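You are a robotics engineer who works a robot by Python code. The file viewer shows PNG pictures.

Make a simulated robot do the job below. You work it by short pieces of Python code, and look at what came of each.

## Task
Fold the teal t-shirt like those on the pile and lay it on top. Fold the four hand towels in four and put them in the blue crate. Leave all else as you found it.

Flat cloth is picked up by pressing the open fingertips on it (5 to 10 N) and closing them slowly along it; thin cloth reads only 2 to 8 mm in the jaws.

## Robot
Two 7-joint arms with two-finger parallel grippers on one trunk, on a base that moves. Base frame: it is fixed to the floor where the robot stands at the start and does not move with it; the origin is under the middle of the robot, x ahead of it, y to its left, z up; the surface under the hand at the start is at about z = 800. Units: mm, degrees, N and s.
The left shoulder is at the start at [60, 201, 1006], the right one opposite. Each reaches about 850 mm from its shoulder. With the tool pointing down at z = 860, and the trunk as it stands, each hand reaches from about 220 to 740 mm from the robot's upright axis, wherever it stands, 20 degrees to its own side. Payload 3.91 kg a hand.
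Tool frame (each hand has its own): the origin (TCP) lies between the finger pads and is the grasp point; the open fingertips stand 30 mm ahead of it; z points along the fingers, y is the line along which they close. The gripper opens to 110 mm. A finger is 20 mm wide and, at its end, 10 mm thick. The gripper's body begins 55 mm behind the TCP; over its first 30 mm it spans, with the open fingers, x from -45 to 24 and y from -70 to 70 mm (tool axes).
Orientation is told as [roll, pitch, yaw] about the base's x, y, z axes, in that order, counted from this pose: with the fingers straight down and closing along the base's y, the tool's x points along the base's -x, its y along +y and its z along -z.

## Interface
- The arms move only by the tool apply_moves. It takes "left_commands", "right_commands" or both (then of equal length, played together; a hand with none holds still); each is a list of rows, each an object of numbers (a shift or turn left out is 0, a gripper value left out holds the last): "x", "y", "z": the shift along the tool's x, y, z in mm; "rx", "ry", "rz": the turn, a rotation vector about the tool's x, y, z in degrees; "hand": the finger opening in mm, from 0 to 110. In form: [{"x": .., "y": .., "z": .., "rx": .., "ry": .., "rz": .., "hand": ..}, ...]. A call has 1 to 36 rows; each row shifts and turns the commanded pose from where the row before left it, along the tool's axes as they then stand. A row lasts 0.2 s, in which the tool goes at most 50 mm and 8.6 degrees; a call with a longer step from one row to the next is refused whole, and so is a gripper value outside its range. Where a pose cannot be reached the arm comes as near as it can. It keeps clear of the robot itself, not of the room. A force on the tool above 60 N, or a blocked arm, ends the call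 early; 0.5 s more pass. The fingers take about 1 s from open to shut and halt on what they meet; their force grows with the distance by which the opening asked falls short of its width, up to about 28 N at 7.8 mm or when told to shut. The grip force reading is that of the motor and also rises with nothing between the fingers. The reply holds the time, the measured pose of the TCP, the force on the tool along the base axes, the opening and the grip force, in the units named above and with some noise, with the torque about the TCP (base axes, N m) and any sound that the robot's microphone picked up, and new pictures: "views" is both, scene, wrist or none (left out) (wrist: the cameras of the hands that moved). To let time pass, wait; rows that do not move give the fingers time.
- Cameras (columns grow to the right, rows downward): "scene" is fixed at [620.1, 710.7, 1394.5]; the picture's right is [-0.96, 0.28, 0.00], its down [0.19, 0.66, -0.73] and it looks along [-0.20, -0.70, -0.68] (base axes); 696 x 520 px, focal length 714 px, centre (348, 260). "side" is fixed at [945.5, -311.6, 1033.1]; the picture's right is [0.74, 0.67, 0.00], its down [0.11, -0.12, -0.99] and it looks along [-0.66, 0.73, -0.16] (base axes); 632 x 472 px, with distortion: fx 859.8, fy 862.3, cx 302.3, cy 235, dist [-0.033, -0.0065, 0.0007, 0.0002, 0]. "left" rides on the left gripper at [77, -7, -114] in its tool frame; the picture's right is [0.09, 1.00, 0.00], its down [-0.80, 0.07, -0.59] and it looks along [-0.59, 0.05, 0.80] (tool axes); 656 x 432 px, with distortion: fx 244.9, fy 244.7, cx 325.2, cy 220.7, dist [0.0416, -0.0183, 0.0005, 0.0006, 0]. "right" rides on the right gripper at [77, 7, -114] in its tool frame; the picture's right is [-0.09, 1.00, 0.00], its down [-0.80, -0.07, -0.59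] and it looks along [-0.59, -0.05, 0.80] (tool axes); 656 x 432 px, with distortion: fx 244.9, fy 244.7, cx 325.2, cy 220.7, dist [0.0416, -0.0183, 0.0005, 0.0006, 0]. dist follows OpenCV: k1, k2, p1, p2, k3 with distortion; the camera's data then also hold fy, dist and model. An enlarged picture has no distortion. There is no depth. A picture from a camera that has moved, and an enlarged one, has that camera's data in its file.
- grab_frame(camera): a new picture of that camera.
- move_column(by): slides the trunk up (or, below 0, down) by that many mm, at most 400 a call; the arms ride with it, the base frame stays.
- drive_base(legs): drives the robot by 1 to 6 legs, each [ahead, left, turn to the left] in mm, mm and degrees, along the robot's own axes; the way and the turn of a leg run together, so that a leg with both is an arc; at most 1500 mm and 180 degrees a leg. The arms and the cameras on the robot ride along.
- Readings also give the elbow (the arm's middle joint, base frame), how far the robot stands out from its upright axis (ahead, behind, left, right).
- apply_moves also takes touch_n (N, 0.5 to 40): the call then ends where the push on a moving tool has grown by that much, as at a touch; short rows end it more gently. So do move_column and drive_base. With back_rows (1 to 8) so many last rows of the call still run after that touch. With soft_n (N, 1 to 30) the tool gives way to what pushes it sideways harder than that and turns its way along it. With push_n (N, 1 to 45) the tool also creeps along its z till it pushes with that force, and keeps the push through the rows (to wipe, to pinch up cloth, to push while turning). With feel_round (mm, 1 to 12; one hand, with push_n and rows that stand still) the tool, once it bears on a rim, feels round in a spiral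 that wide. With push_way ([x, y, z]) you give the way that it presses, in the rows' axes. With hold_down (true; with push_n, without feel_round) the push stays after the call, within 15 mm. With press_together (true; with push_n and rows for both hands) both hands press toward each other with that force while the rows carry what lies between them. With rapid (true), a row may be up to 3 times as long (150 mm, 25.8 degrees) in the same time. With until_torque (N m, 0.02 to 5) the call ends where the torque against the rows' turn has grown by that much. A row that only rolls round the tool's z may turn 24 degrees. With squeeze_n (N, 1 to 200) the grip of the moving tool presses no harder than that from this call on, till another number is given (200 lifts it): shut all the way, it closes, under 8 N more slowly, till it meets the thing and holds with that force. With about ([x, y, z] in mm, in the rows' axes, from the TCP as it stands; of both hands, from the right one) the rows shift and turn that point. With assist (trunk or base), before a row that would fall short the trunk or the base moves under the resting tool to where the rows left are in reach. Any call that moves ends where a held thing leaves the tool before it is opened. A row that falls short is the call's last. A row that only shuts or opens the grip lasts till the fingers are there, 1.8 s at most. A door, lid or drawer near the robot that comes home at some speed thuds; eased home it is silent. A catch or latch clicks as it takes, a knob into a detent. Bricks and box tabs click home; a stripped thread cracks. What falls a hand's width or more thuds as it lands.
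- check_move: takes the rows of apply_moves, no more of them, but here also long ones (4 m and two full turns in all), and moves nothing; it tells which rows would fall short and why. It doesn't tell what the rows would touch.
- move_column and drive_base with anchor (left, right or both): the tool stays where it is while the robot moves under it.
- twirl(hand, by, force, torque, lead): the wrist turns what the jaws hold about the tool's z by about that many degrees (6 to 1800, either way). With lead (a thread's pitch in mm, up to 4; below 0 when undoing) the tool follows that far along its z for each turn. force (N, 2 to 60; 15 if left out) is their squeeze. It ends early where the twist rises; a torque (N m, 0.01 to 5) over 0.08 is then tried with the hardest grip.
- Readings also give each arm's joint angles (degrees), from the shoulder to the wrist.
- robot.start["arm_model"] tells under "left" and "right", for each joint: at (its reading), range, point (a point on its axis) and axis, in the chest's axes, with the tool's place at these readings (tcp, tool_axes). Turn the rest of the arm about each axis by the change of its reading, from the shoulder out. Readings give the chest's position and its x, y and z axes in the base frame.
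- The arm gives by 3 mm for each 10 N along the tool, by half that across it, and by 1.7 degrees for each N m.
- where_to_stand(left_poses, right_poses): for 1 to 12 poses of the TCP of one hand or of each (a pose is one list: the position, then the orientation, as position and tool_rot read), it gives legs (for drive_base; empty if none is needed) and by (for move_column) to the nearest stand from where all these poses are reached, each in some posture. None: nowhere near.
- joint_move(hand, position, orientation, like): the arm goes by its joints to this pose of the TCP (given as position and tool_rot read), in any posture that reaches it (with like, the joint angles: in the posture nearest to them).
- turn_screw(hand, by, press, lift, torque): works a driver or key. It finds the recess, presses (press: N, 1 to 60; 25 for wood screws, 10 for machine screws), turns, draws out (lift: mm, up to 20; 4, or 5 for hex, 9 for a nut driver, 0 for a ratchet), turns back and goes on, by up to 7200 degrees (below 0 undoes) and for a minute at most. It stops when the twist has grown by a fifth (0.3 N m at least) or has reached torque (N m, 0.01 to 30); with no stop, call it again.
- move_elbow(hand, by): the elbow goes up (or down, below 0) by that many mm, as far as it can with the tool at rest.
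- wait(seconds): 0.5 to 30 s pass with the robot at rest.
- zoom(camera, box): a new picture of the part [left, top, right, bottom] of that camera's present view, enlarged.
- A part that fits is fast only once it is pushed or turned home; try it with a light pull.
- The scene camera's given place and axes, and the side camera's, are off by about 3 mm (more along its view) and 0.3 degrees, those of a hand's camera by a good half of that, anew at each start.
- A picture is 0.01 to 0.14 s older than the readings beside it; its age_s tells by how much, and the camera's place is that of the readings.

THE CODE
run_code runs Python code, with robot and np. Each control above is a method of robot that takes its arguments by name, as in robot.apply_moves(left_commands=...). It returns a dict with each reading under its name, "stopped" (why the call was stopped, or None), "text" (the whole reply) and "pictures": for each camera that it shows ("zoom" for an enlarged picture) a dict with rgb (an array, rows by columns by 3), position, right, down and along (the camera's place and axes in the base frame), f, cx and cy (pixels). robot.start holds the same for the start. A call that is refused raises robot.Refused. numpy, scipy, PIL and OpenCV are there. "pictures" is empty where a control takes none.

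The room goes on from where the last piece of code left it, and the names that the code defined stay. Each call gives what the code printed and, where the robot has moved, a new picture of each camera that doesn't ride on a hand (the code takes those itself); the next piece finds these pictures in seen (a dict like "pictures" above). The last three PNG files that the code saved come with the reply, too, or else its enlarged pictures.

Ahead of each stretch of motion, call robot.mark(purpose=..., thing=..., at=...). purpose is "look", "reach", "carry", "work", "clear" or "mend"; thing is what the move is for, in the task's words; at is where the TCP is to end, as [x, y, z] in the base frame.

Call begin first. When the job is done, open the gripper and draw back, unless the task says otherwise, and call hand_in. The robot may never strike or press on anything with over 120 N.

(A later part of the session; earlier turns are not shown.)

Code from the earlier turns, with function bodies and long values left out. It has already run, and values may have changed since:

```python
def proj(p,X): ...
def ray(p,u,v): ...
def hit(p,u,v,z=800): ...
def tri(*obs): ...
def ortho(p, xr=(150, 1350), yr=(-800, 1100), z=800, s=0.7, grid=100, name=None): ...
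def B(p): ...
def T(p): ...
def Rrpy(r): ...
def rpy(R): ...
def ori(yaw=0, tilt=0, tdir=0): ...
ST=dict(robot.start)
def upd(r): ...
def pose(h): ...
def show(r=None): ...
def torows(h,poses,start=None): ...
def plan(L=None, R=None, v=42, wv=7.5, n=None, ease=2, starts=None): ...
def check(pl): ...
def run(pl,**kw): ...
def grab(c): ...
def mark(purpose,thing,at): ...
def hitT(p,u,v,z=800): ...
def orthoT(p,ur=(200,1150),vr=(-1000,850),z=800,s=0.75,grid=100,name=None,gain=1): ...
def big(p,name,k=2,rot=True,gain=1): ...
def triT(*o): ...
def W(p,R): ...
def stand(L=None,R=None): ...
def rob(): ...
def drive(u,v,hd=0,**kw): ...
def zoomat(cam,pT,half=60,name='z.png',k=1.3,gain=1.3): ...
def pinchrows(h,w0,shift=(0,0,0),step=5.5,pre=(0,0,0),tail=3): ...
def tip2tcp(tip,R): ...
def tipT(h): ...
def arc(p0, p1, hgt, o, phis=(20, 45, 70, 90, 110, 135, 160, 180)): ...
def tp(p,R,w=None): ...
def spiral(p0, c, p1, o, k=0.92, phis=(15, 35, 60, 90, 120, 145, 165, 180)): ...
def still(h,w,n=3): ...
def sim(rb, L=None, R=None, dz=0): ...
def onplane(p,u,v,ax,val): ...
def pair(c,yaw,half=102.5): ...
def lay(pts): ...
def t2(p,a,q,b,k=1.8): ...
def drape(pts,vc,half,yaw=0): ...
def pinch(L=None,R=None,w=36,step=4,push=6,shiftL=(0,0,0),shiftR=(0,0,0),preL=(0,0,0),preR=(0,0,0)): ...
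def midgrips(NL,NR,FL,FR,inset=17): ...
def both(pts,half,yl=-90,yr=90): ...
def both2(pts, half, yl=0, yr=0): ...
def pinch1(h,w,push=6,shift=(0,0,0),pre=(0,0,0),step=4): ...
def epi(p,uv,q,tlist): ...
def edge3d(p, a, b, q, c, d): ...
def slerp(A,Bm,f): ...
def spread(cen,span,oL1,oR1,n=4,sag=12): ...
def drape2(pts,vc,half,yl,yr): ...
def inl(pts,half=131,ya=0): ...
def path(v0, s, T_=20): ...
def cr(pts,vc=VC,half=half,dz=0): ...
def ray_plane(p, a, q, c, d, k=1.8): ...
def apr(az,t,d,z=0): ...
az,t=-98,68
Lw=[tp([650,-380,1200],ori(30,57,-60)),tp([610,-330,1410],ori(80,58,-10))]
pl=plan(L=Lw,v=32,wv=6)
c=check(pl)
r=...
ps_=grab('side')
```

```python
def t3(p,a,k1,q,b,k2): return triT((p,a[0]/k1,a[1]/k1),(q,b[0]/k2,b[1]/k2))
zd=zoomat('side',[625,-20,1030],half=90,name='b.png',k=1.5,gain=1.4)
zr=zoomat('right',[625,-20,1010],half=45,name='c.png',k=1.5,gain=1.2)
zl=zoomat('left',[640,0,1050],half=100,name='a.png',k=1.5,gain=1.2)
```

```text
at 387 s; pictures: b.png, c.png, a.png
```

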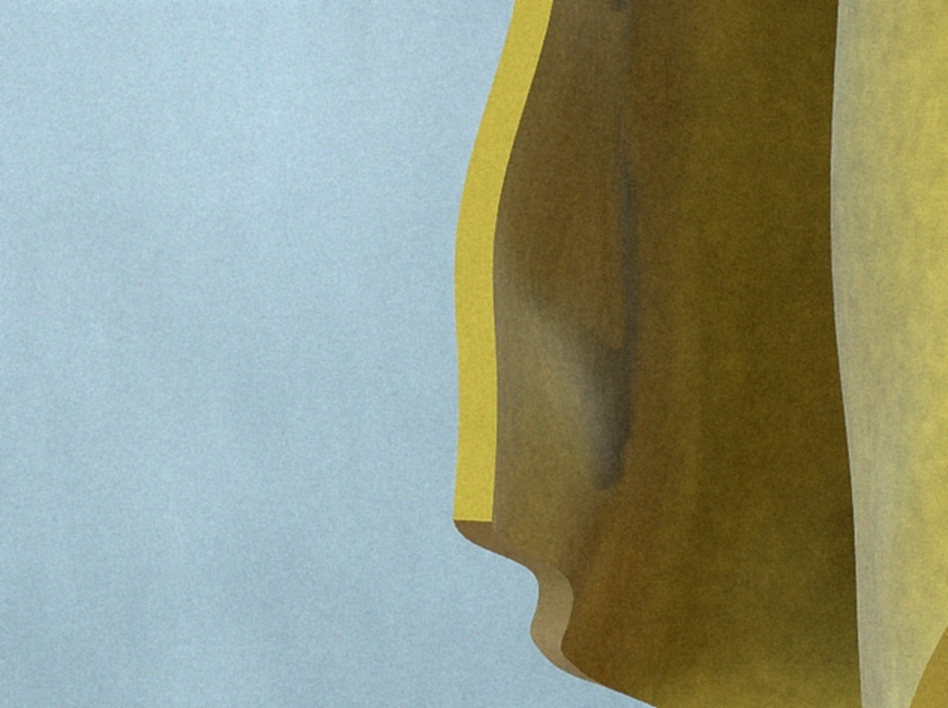

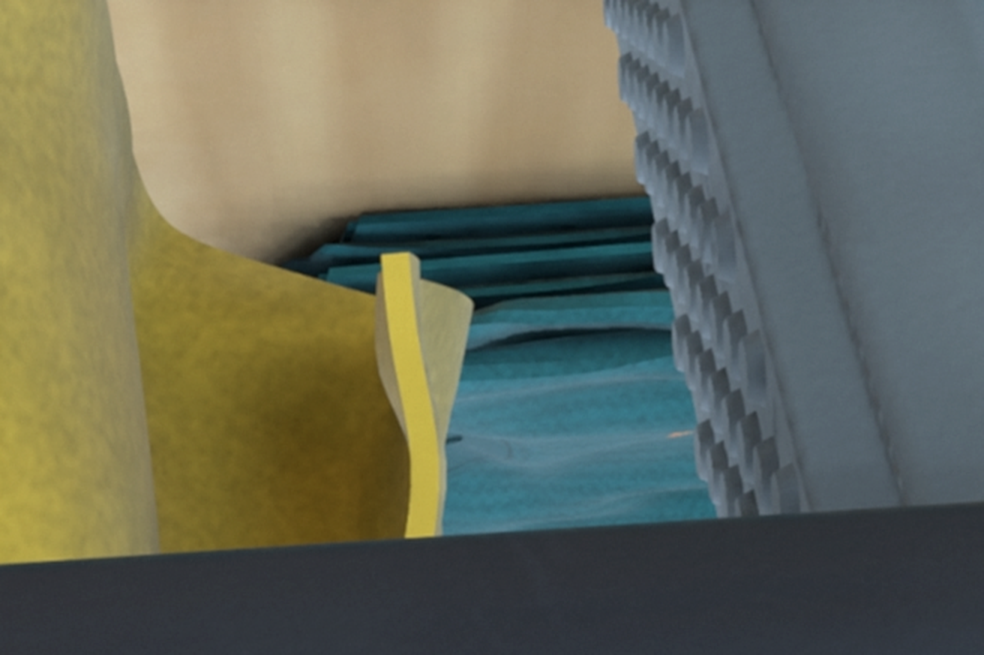

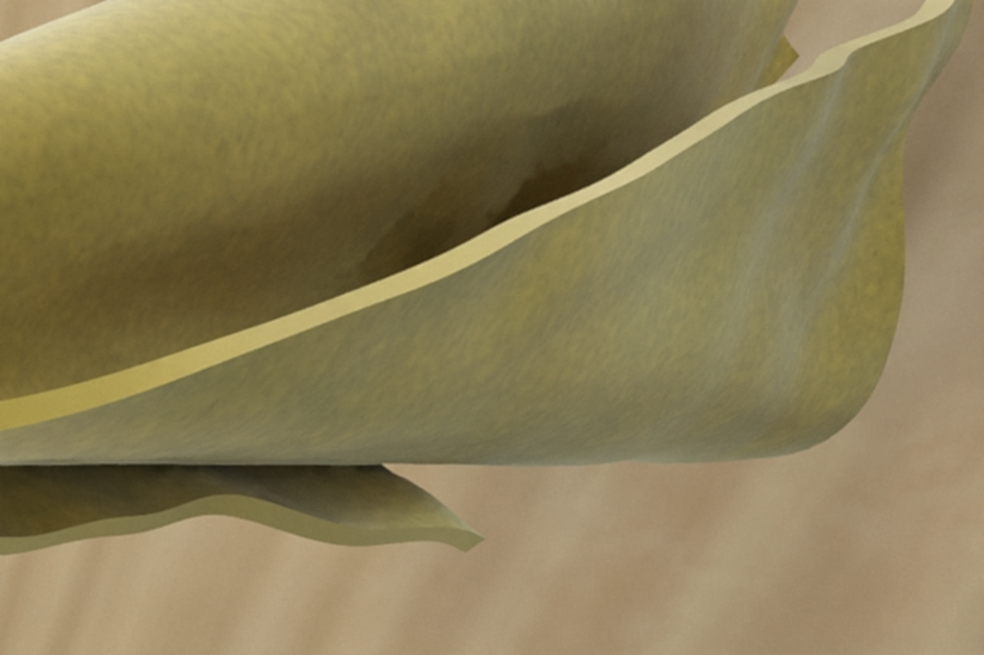

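```python
C,e=t2(zd,(473,520),zr,(398,254),1.5);print(C,e)
print('bend',t2(zd,(545,640),zr,(465,298),1.5))
print('edge above',t2(zd,(478,230),zr,(428,460),1.5))
print(tipT('left'),np.linalg.norm(C-tipT('left')))
print([onplane(zd,x/1.5,y/1.5,1,C[1]).round(1) for x,y in[(476,400),(475,280),(485,170),(530,10)]])
```

```text
[ 641.6  -65.7 1011.3] [1.2 1.2]
bend (array([ 6.283e+02, -3.000e-01,  9.952e+02]), array([1.3, 1.3]))
edge above (array([ 639.3,  -59.9, 1043.8]), array([1.3, 1.3]))
[ 696.95371759  -10.21759216 1410.24684996] 406.57215930539104
[array([ 643.,  -66., 1026.]), array([ 642.,  -66., 1039.]), array([ 643.,  -66., 1051.]), array([ 648.,  -66., 1069.])]
at 387 s; pictures: none, as the robot has not moved
```

```python
azr=96;er=np.array([np.cos(np.radians(azr)),np.sin(np.radians(azr)),0]);Gt=np.array([640,-36,1029.])
oG=ori(azr,70,azr)
Rw=[tp(Gt-er*150+[0,0,30],ori(azr,58,azr),42),tp(Gt-er*55+[0,0,6],oG,42)]
R2=[tp(Gt,oG,42)]
c=check(plan(R=Rw+R2))
if 'every row' in c['text']:
    mark('reach','yellow hand towel',Gt-er*28+[0,0,10])
    r=run(plan(R=Rw+R2,v=30,ease=3)); show(r)
    zr=zoomat('right',tipT('right'),half=90,name='a.png',k=1.5,gain=1.2)
```

```text
9 rows: every row is in reach
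left T [ 672.2   -4.2 1426. ] rpyT [-58.1   0.1  80.3] F [ 0.5  0.4 -0.1] w 7.3 gf 23.5 q [-76.5, 18.0, -46.1, 76.7, -28.1, 47.0, 117.9] elb [ 233.  179. 1476.]
right T [ 643.2  -62.9 1038.7] rpyT [ -0.  -69.8  96. ] F [-0.3 -1.5 -0.6] w 43.8 gf 0.0 q [-0.6, 49.3, -5.4, 91.7, 59.2, 68.2, -136.3] elb [ 465. -311. 1347.]
t 392.3 robot [149.9 -36.5] -0.2 chest z 1138.6 [570.0, 290.0, 290.0, 340.0]
at 392 s; pictures: scene, side, a.png
```

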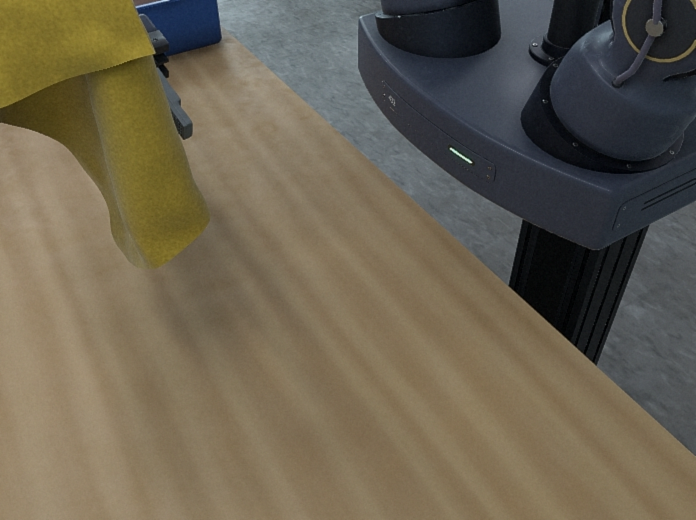

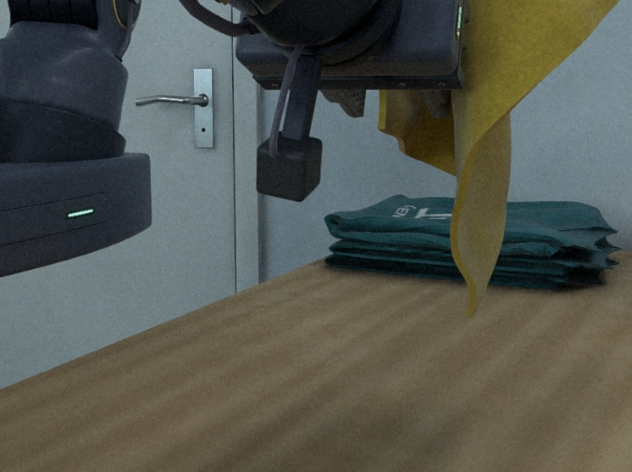

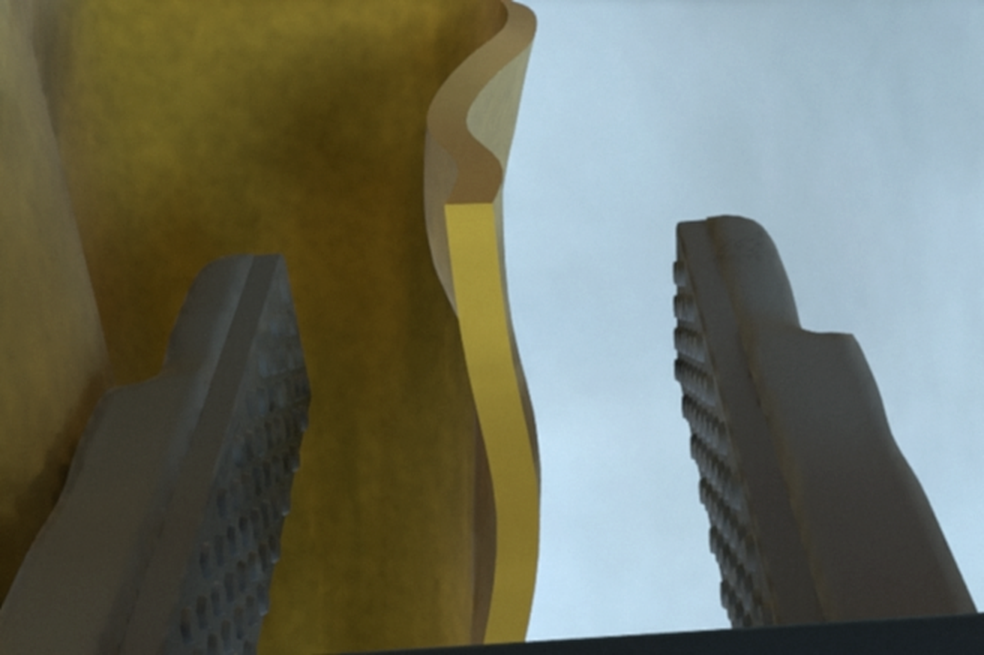

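```python
C2,e=t2(zd,(473,520),zr,(470,203),1.5);print(C2,e,tipT('right'))
if (tipT('right')-C2)@er>18:
    mark('work','yellow hand towel',T(pose('right')[0]))
    r=run({'right':[dict(hand=0.),dict(x=0.),dict(x=0.)]}); show(r)
    Lw,Rw=spread([800,-30,1125],388,ori(90,36,0),ori(90,36,0))
    for w_ in (Lw,Rw): print([ (a[0]).round() for a in w_])
    c=check(plan(L=Lw,R=Rw))
```

```text
[ 643.6  -68.7 1012.1] [0.2 0.2] [ 640.25726056  -34.86226628 1028.34105403]
left T [ 672.2   -4.3 1426. ] rpyT [-58.1   0.1  80.3] F [0.3 0.2 0. ] w 7.3 gf 23.5 q [-76.5, 18.0, -46.1, 76.7, -28.1, 47.0, 117.9] elb [ 233.  179. 1476.]
right T [ 643.4  -62.6 1039.1] rpyT [  0.3 -69.9  95.7] F [-0.7 -1.5 -0.4] w 3.1 gf 28.0 q [-0.6, 49.3, -5.4, 91.6, 59.1, 68.3, -136.1] elb [ 465. -311. 1347.]
t 393.7 robot [149.9 -36.5] -0.2 chest z 1138.6 [570.0, 290.0, 290.0, 340.0]
[array([ 702.,   57., 1376.]), array([ 731.,  109., 1315.]), array([ 757.,  142., 1237.]), array([ 782.,  164., 1149.])]
[array([ 675., -125., 1052.]), array([ 708., -176., 1073.]), array([ 744., -206., 1108.]), array([ 782., -224., 1149.])]
13 rows: every row is in reach
at 394 s; pictures: scene, side
```

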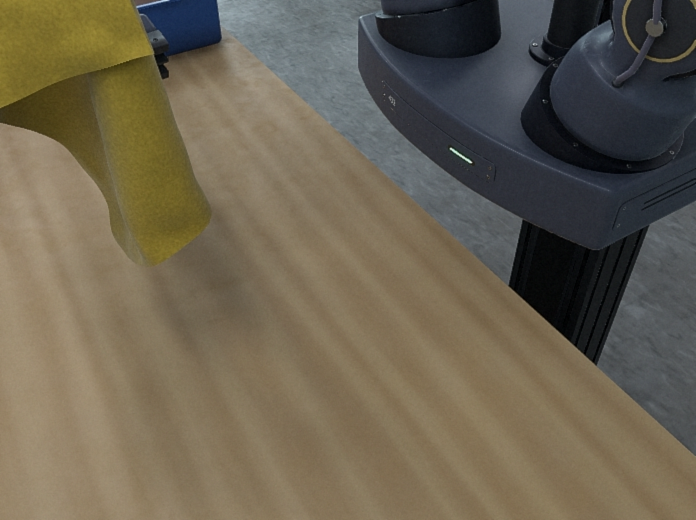

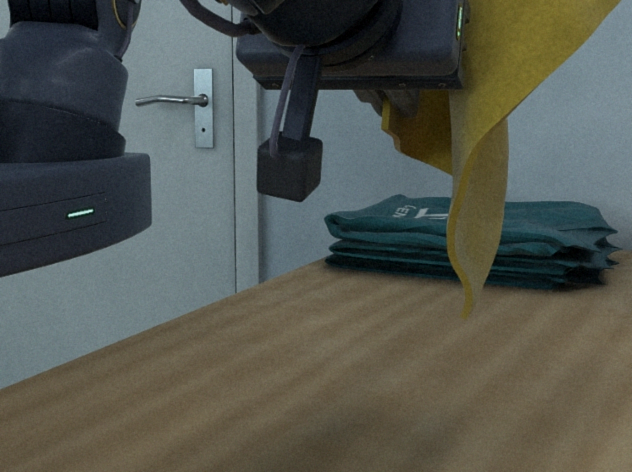

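```python
Lw,Rw=spread([810,-30,1120],396,ori(90,36,0),ori(90,36,0))
pl=plan(L=Lw,R=Rw,v=32,wv=6);c=check(pl)
if 'every row' in c['text']:
    mark('work','yellow hand towel',[792,-228,1144])
    r=run(pl); show(r)
    pl_=grab('left');pr_=grab('right'); big(pl_,'a.png',1.4);big(pr_,'b.png',1.4)
```

```text
16 rows: every row is in reach
left T [ 792.5  168.3 1143.4] rpyT [-36.4   0.   89.8] F [ 0.2 -0.1  0.2] w 4.2 gf 28.0 q [-29.3, 35.6, -34.8, 82.1, -0.5, 30.9, 89.6] elb [ 379.  168. 1430.]
right T [ 792.3 -227.9 1144.5] rpyT [-36.1  -0.2  90. ] F [ 0.1 -0.5 -0.7] w 3.1 gf 27.9 q [-38.5, 40.4, -48.9, 82.0, 16.7, 32.3, -100.4] elb [ 380. -198. 1427.]
t 397.5 robot [149.9 -36.5] -0.2 chest z 1138.3 [670.0, 290.0, 300.0, 300.0]
at 398 s; pictures: scene, side, a.png, b.png
```

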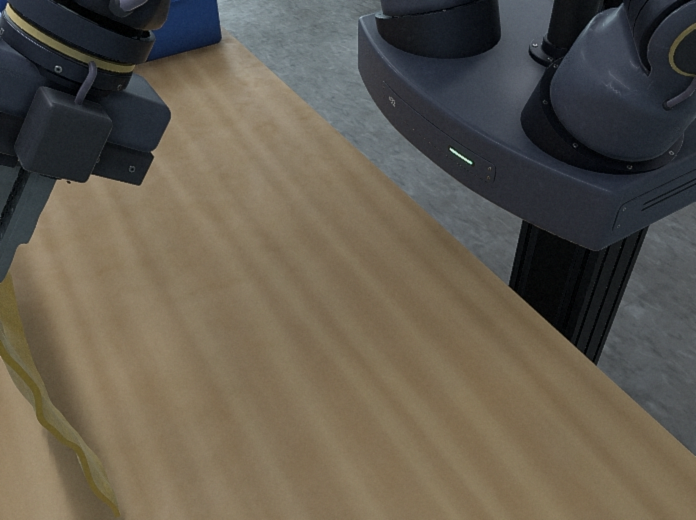

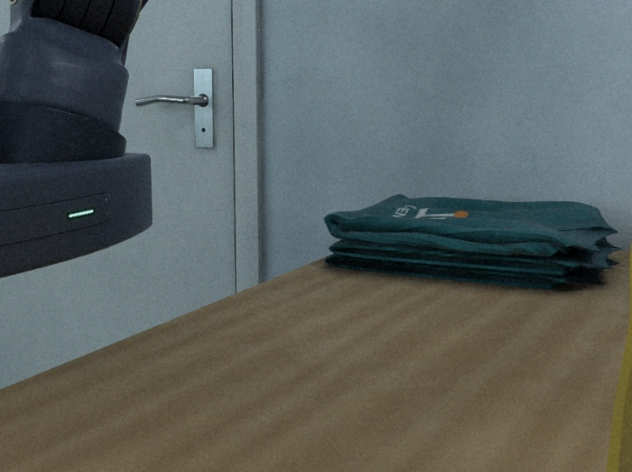

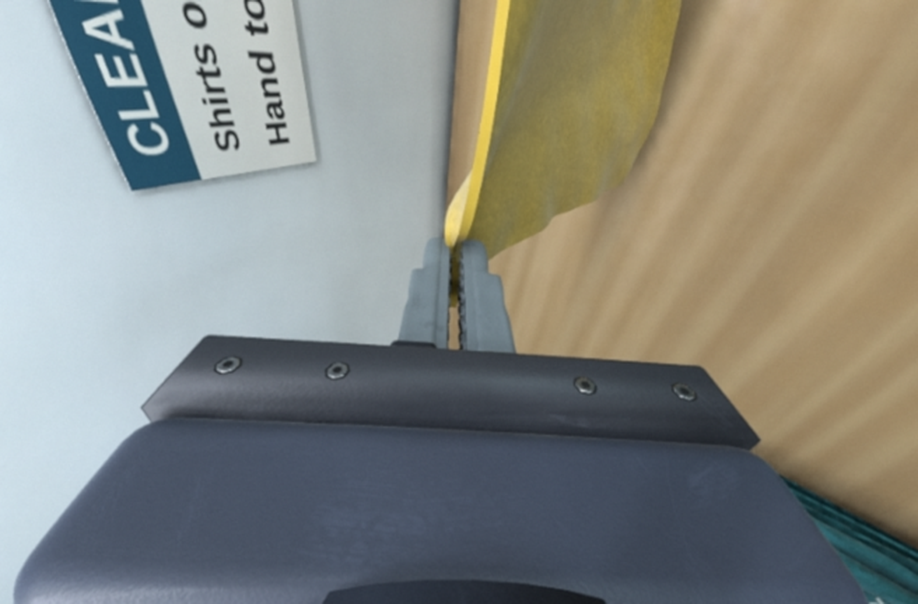

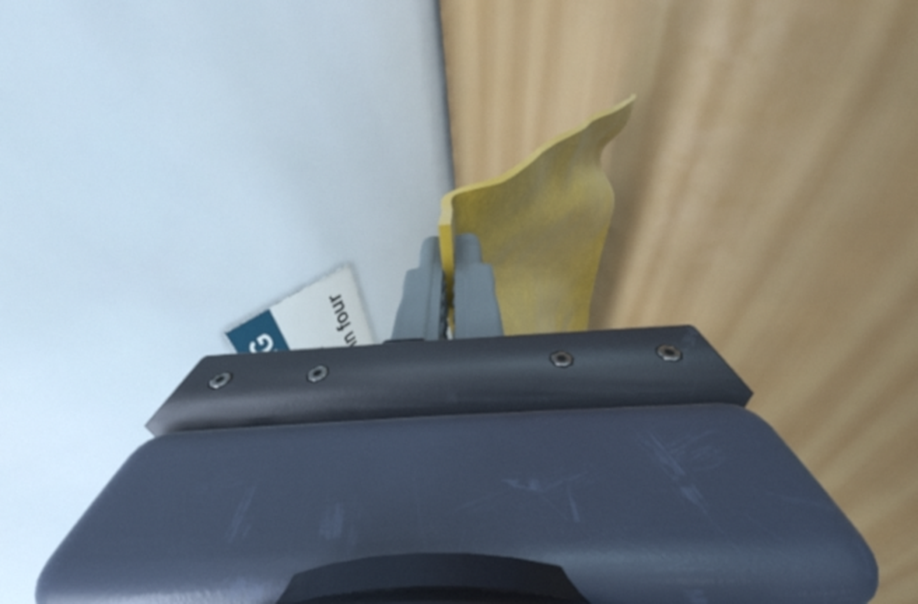

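```python
PR=[(797,1066,34),(748,1032,30),(662,965,24),(566,880,16),(497,819,12)]
PL=[(795,1080,34),(740,1045,30),(650,975,24),(552,886,16),(481,819,12)]
Lw=[tp([u,168,z],ori(90,t,0)) for u,z,t in PL];Rw=[tp([u,-227,z],ori(90,t,0)) for u,z,t in PR]
pl=plan(L=Lw,R=Rw,v=30);c=check(pl)
if 'every row' in c['text']:
    mark('work','yellow hand towel',[491,-227,848])
    r=run(pl); show(r)
```

```text
18 rows: every row is in reach
left T [474.  166.5 850.3] rpyT [-11.7   0.1  90.2] F [ 0.   0.  -0.2] w 4.2 gf 27.6 q [-15.9, 51.4, -25.6, 137.1, 0.3, -17.7, 89.0] elb [ 463.  169. 1362.]
right T [ 490.5 -229.   849. ] rpyT [-11.9   0.1  89.9] F [ 0.4 -0.4 -0.1] w 3.1 gf 28.2 q [-13.6, 50.8, -20.1, 134.3, 17.8, -15.9, -107.3] elb [ 463. -253. 1361.]
t 403.8 robot [149.9 -36.5] -0.2 chest z 1139.0 [380.0, 290.0, 290.0, 300.0]
at 404 s; pictures: scene, side
```

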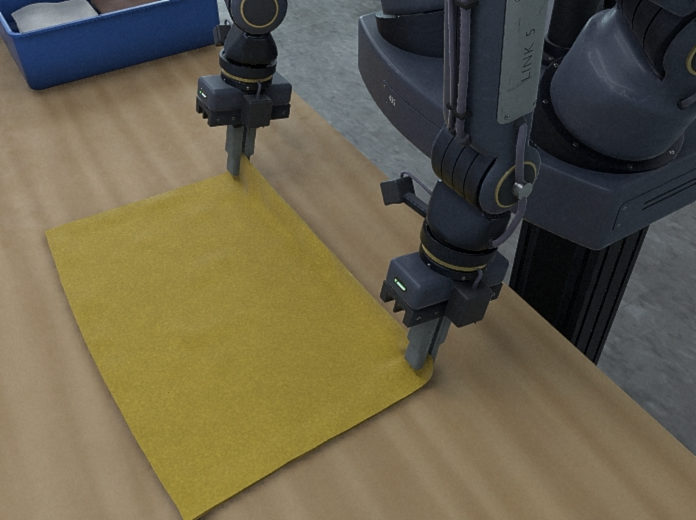

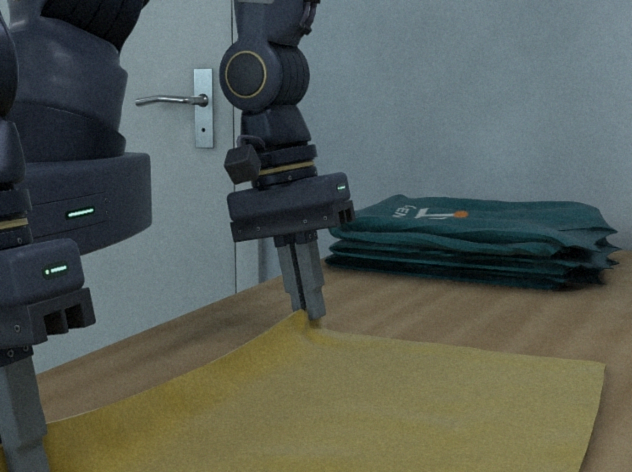

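```python
l0,r0=tipT('left'),tipT('right');oL=pose('left')[1];oR=pose('right')[1]
L1=[tp(l0+[-10,0,1],oL,36)];R1=[tp(r0+[-10,0,1],oR,36)]
L2=[tp(l0+[-16,0,45],ori(90,8,0),36),tp([560,150,915],ori(60,4,0),36),tp([690,60,915],ori(25),36),tp([750,-30,890],ori(0),36)]
R2=[tp(r0+[-18,0,45],ori(90,8,0),36),tp([485,-190,905],ori(60,4,0),36),tp([487,-110,905],ori(25),36),tp([488,-30,890],ori(0),36)]
c=check(plan(L=L1+L2,R=R1+R2))
if 'every row' in c['text']:
    mark('clear','yellow hand towel',[475,-227,895])
    r=run(plan(L=L1,R=R1,n=4))
    mark('reach','yellow hand towel',[750,-30,920])
    r=run(plan(L=L2,R=R2)); show(r)
    pl_=grab('left');pr_=grab('right');ps_=grab('scene')
    orthoT(pl_,(400,850),(-320,260),z=804,s=1.7,grid=50,name='a.png',gain=1.1)
    orthoT(pr_,(400,850),(-320,260),z=804,s=1.7,grid=50,name='b.png',gain=1.1)
    orthoT(ps_,(400,850),(-320,260),z=804,s=1.7,grid=50,name='c.png',gain=1.3)
```

```text
16 rows: every row is in reach
left T [750.7 -29.6 920.2] rpyT [0.1 0.3 0.1] F [-0.3  0.1  0. ] w 36.0 gf 0.0 q [-20.4, 71.4, -4.6, 55.6, -16.8, 60.9, 27.9] elb [ 509.   96. 1279.]
right T [488.  -29.4 919.4] rpyT [-0.2 -0.1  0.2] F [ 0.1 -0.  -0.1] w 36.0 gf 0.1 q [-77.7, 70.4, -54.7, 115.6, 59.1, 42.9, -11.9] elb [ 276.   15. 1353.]
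t 409.0 robot [149.9 -36.5] -0.2 chest z 1139.3 [660.0, 290.0, 290.0, 290.0]
at 409 s; pictures: scene, side, a.png, b.png, c.png
```

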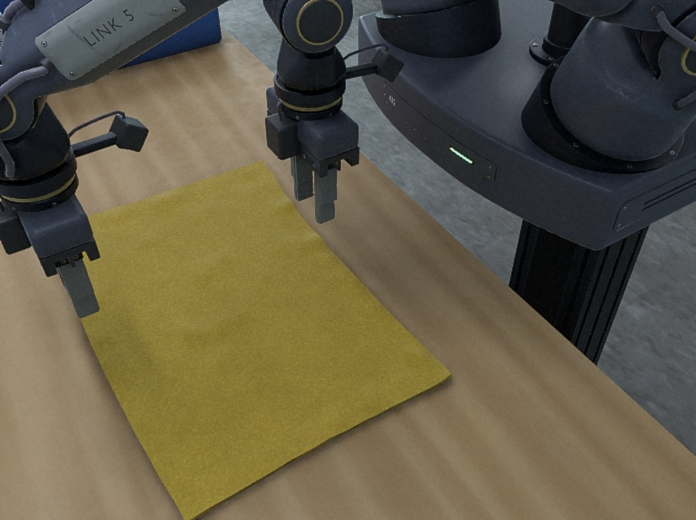

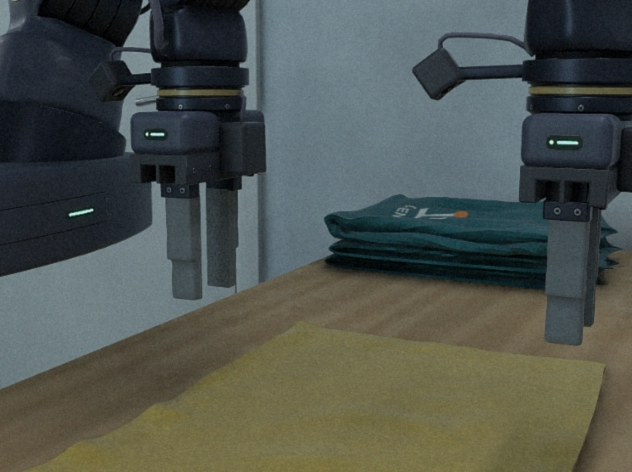

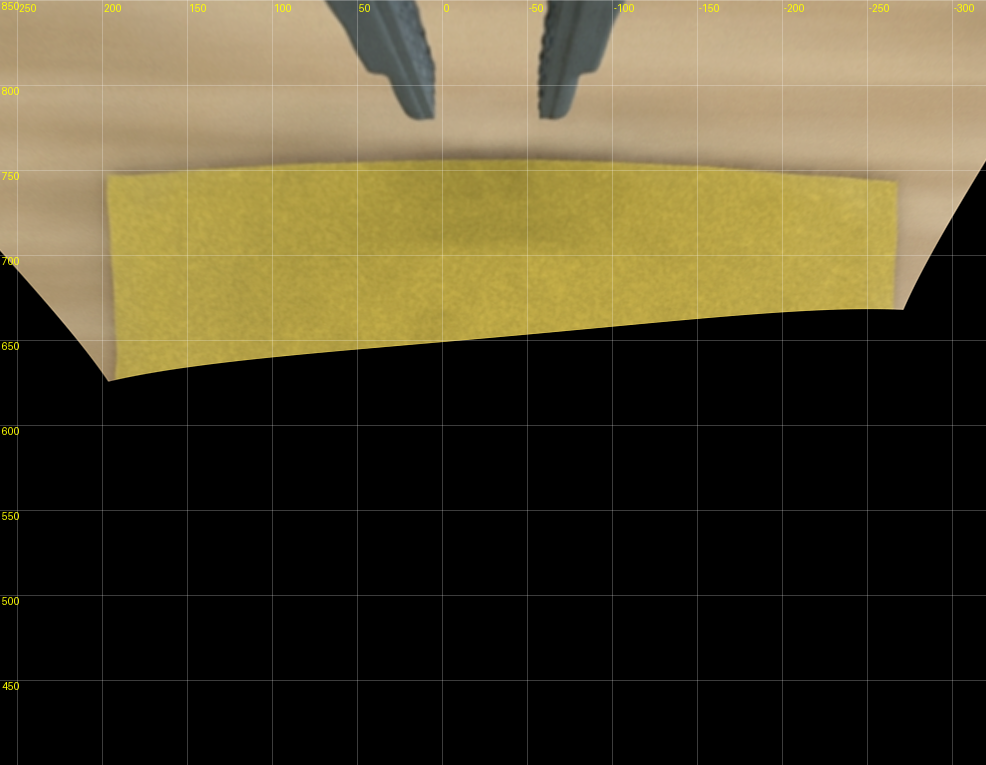

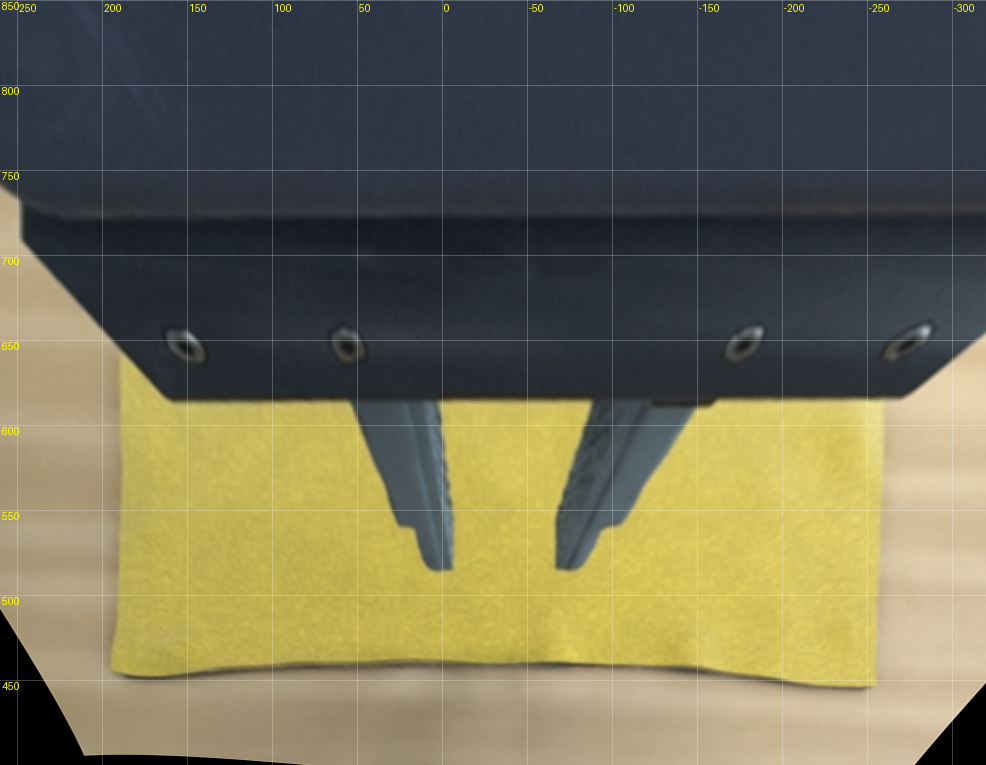

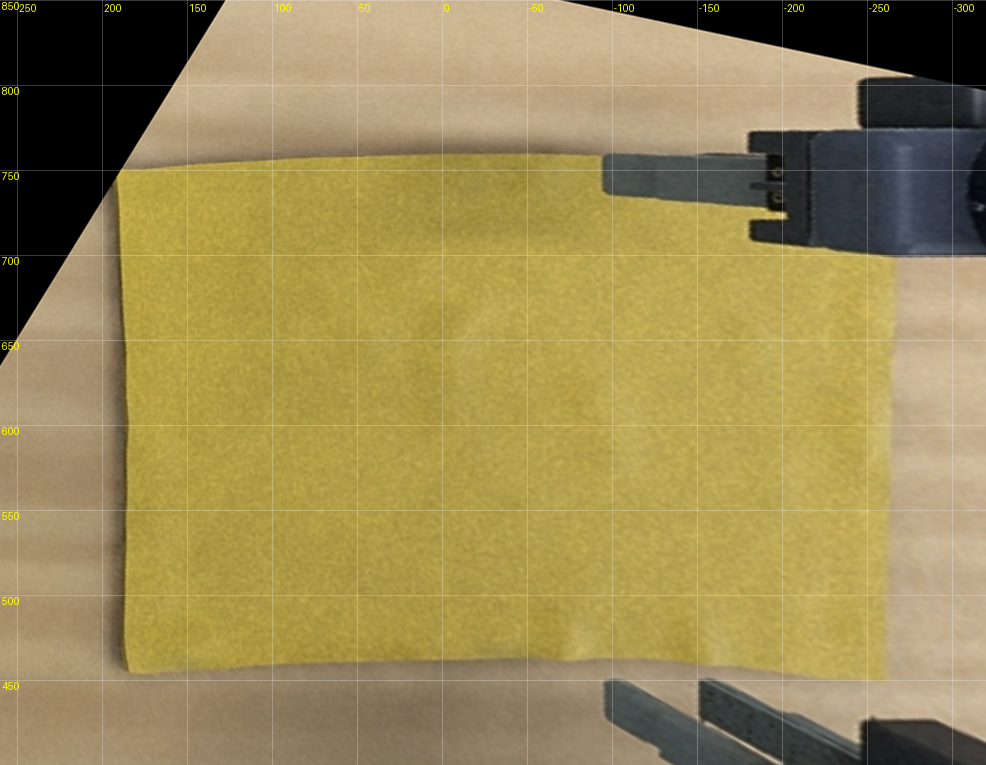

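```python
Lp=[738,-40.5,811];Rp=[479,-36.5,811]
cen=(np.array(Lp)+Rp)/2
P=path(-135,1,20); Lw,Rw=inl(P,half=128.5)
c=check(plan(L=[tp(Lp,ori(0))]+Lw,R=[tp(Rp,ori(0))]+Rw))
if 'every row' in c['text']:
    mark('reach','yellow hand towel',[738,-40,841])
    r=run(plan(L=[tp(Lp,ori(0),36)],R=[tp(Rp,ori(0),36)],v=30))
    mark('work','yellow hand towel',[738,-40,834])
    r=pinch(True,True,w=36,push=7,preL=(0,0,-4),preR=(0,0,-4))
```

```text
20 rows: left hand would fall short: row 17 (row 17: the arm would meet the other arm; short by 11.0 mm and 0.0 degrees; another posture of the arm reaches the last pose; with assist the robot looks for a place from which the rows are in reach)
at 409 s; pictures: scene, side
```

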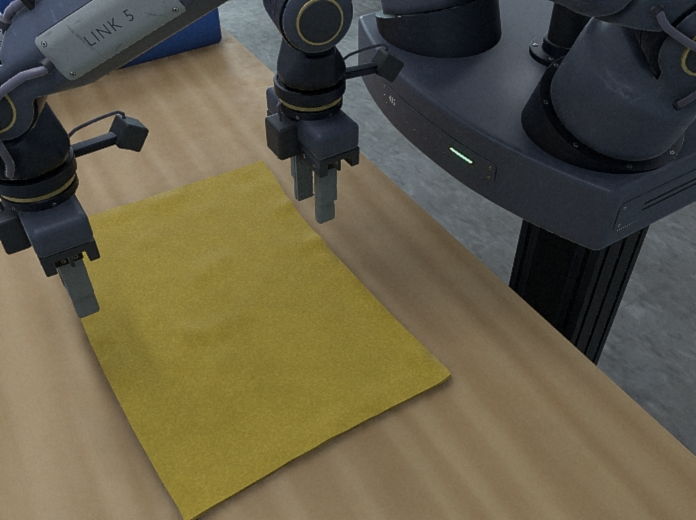

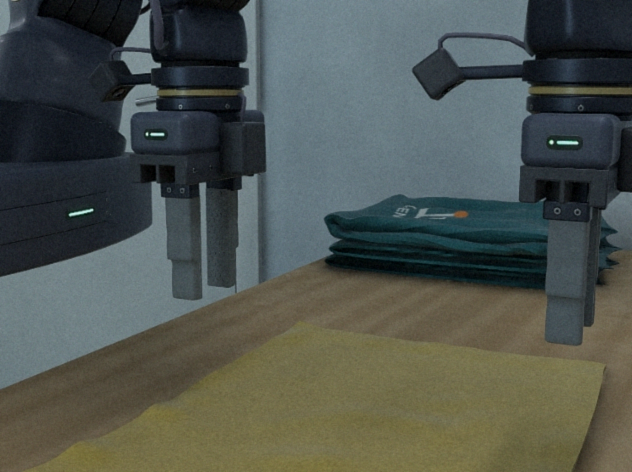

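```python
def inl2(pts,uc,half,kL=1,kR=1):
    Lw=[];Rw=[]
    for i,(v,z,t) in enumerate(pts):
        f=min(1,(i+0.2)/2); u=cen[0]+(uc-cen[0])*f
        Lw.append(tp([u+half,v,z],ori(0,t*kL,90)));Rw.append(tp([u-half,v,z],ori(0,t*kR,90)))
    return Lw,Rw
for v0,T_,uc,kR in[(-135,20,635,1),(-160,20,620,1),(-160,20,635,1),(-135,20,625,.6),(-180,20,630,1),(-160,15,640,1)]:
    Lw,Rw=inl2(path(v0,1,T_),uc,128.5,1,kR);print(v0,T_,uc,kR,end=' ')
    c=check(plan(L=[tp(Lp,ori(0))]+Lw,R=[tp(Rp,ori(0))]+Rw,v=30))
```

```text
-135 20 635 1 26 rows: every row is in reach
-160 20 620 1 27 rows: left hand would fall short: row 24 (row 24: the arm would meet the other arm; short by 20.0 mm and 0.0 degrees; another posture of the arm reaches the last pose; with assist the robot looks for a place from which the rows are in reach)
-160 20 635 1 27 rows: left hand would fall short: row 24 (row 24: the arm would meet the other arm; short by 21.0 mm and 0.0 degrees; another posture of the arm reaches the last pose; with assist the robot looks for a place from which the rows are in reach)
-135 20 625 0.6 26 rows: every row is in reach
-180 20 630 1 27 rows: every row is in reach
-160 15 640 1 27 rows: every row is in reach
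at 409 s; pictures: scene, side
```

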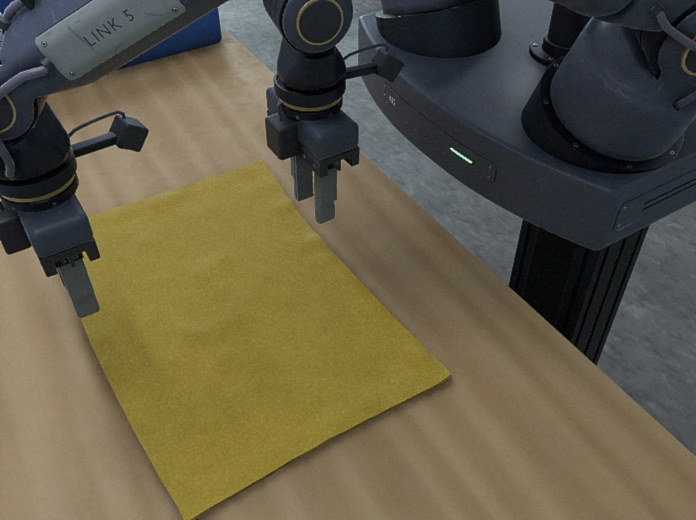

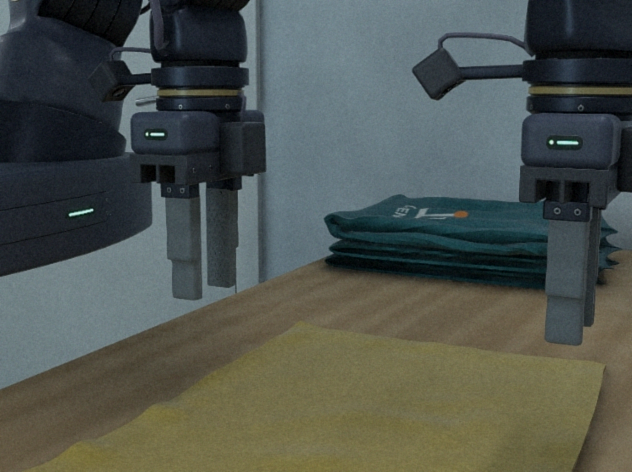

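```python
Lw,Rw=inl2(path(-150,1,17),640,128.5,1,.7)
c=check(plan(L=[tp(Lp,ori(0))]+Lw,R=[tp(Rp,ori(0))]+Rw,v=30))
if 'every row' in c['text']:
    mark('reach','yellow hand towel',[738,-40,841])
    r=run(plan(L=[tp(Lp,ori(0),36)],R=[tp(Rp,ori(0),36)],v=30))
    mark('work','yellow hand towel',[738,-40,834])
    r=pinch(True,True,w=36,push=7,preL=(0,0,-4),preR=(0,0,-4))
    if min(ST['left_grip_width'],ST['right_grip_width'])>2.5:
        mark('work','yellow hand towel',[768,-146,1080])
        r=run(plan(L=Lw[:3],R=Rw[:3],v=32)); show(r)
        c=check(plan(L=Lw[3:],R=Rw[3:],v=28))
```

```text
26 rows: every row is in reach
left T [738.7 -40.5 833.7] rpyT [-0.2 -0.4 -0.1] F [-1.2  0.3  7.3] w 8.4 gf 16.8 q [-19.4, 80.1, -5.6, 55.8, -17.4, 51.3, 29.7] elb [ 522.   81. 1232.]
right T [478.9 -36.1 834. ] rpyT [ 0.2  0.1 -0.2] F [-0.7  0.5  7.2] w 4.9 gf 5.8 q [-67.0, 77.7, -41.5, 114.8, 71.7, 29.5, -23.1] elb [ 337.   22. 1312.]
t 418.0 robot [149.9 -36.5] -0.2 chest z 1139.7 [640.0, 290.0, 290.0, 290.0]
left T [ 769.  -147.4 1076.4] rpyT [-6.3  0.2 -0.1] F [-0.2 -0.1 -0.8] w 4.9 gf 6.3 q [-30.0, 80.0, -0.7, 14.4, -11.2, 92.5, 29.8] elb [ 496.   28. 1251.]
right T [ 511.3 -147.8 1078.1] rpyT [-4.7  0.   0.2] F [0.1 0.1 0.1] w 4.5 gf 4.0 q [-83.5, 52.7, -83.4, 115.1, 31.4, 62.1, -12.9] elb [ 239.  -59. 1423.]
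t 421.2 robot [149.9 -36.5] -0.2 chest z 1138.7 [670.0, 290.0, 300.0, 290.0]
15 rows: every row is in reach
at 421 s; pictures: scene, side
```

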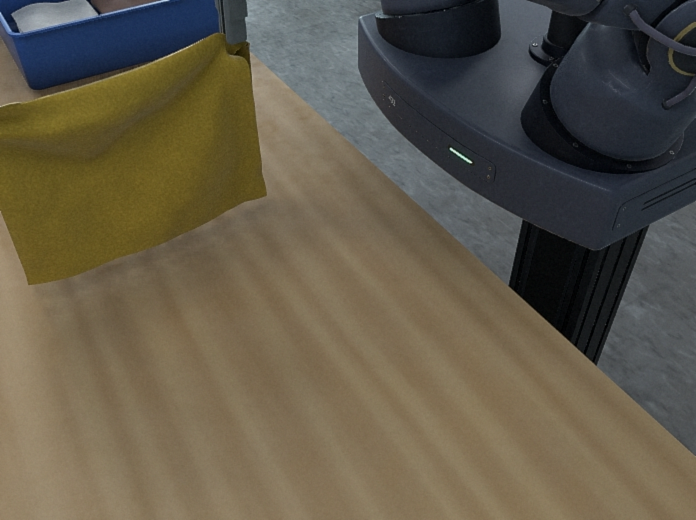

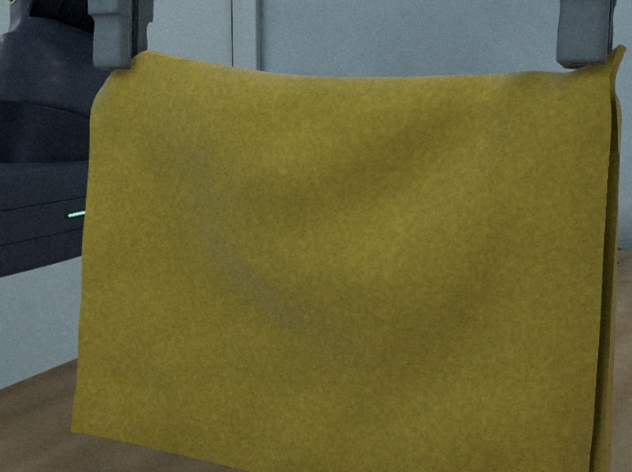

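```python
mark('work','yellow hand towel',[768,110,848])
r=run(plan(L=Lw[3:],R=Rw[3:],v=28)); show(r)
```

```text
left T [767.6 110.1 847.3] rpyT [-13.9   0.    0.2] F [-0.2 -0.4 -0.1] w 4.5 gf 6.4 q [29.6, 90.1, 71.1, 59.5, -85.9, 76.8, 30.0] elb [ 501.  321. 1081.]
right T [511.5 109.6 847.8] rpyT [-10.1   0.   -0.2] F [ 0.1 -0.2  0.5] w 4.5 gf 4.3 q [-80.3, 93.3, -51.5, 81.1, 50.3, 56.9, 21.4] elb [ 265.   81. 1235.]
t 427.4 robot [149.9 -36.5] -0.2 chest z 1138.6 [670.0, 290.0, 430.0, 290.0]
at 427 s; pictures: scene, side
```

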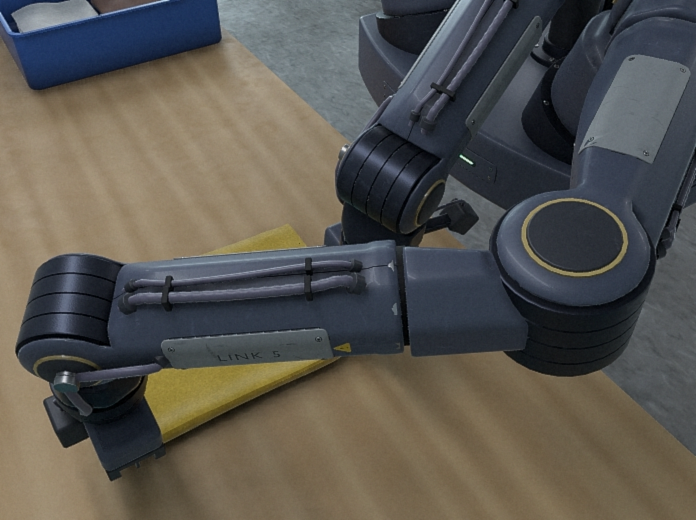

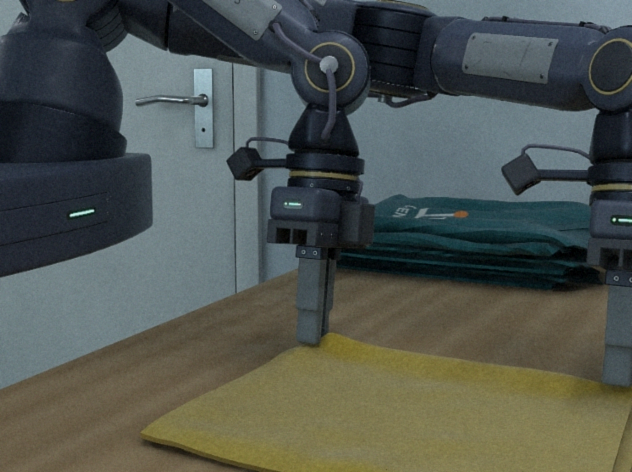

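```python
l0,r0=tipT('left'),tipT('right');oL=pose('left')[1];oR=pose('right')[1]
L1=[tp(l0+[0,7,0],oL,26)];R1=[tp(r0+[0,7,0],oR,26)]
L2=[tp(l0+[0,20,25],oL,26),tp([757,130,900],ori(-20,8,-90),44),tp([702,120,920],ori(-55),44),tp([640,92,895],ori(-90),44)]
R2=[tp(r0+[0,20,25],oR,26),tp([514,90,900],ori(15,6,-90),44),tp([545,-30,920],ori(50),44),tp([640,-88,895],ori(90),44)]
c=check(plan(L=L1+L2,R=R1+R2))
if 'every row' in c['text']:
    mark('clear','yellow hand towel',[768,130,870])
    r=run(plan(L=L1,R=R1,n=3))
    mark('reach','yellow hand towel',[640,92,925])
    r=run(plan(L=L2,R=R2)); show(r)
    pl_=grab('left');pr_=grab('right');ps_=grab('scene')
    orthoT(pl_,(430,880),(-230,220),z=810,s=1.8,grid=50,name='a.png',gain=1.1)
    orthoT(pr_,(430,880),(-230,220),z=810,s=1.8,grid=50,name='b.png',gain=1.1)
    orthoT(ps_,(430,880),(-230,220),z=810,s=1.8,grid=50,name='c.png',gain=1.3)
```

```text
16 rows: every row is in reach
left T [639.5  91.8 925. ] rpyT [  0.4  -0.2 -89.9] F [-0.  -0.1 -0.6] w 43.8 gf 0.1 q [34.0, 77.7, 71.4, 96.4, -89.9, 87.5, -29.5] elb [ 482.  363. 1143.]
right T [640.9 -88.1 924.6] rpyT [ 0.2  0.4 90.2] F [0.  0.1 0. ] w 44.4 gf 0.0 q [-44.1, 62.6, -39.9, 91.0, 23.1, 43.7, -87.8] elb [ 424.  -95. 1357.]
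t 432.3 robot [149.9 -36.5] -0.2 chest z 1138.9 [550.0, 290.0, 470.0, 300.0]
at 432 s; pictures: scene, side, a.png, b.png, c.png
```

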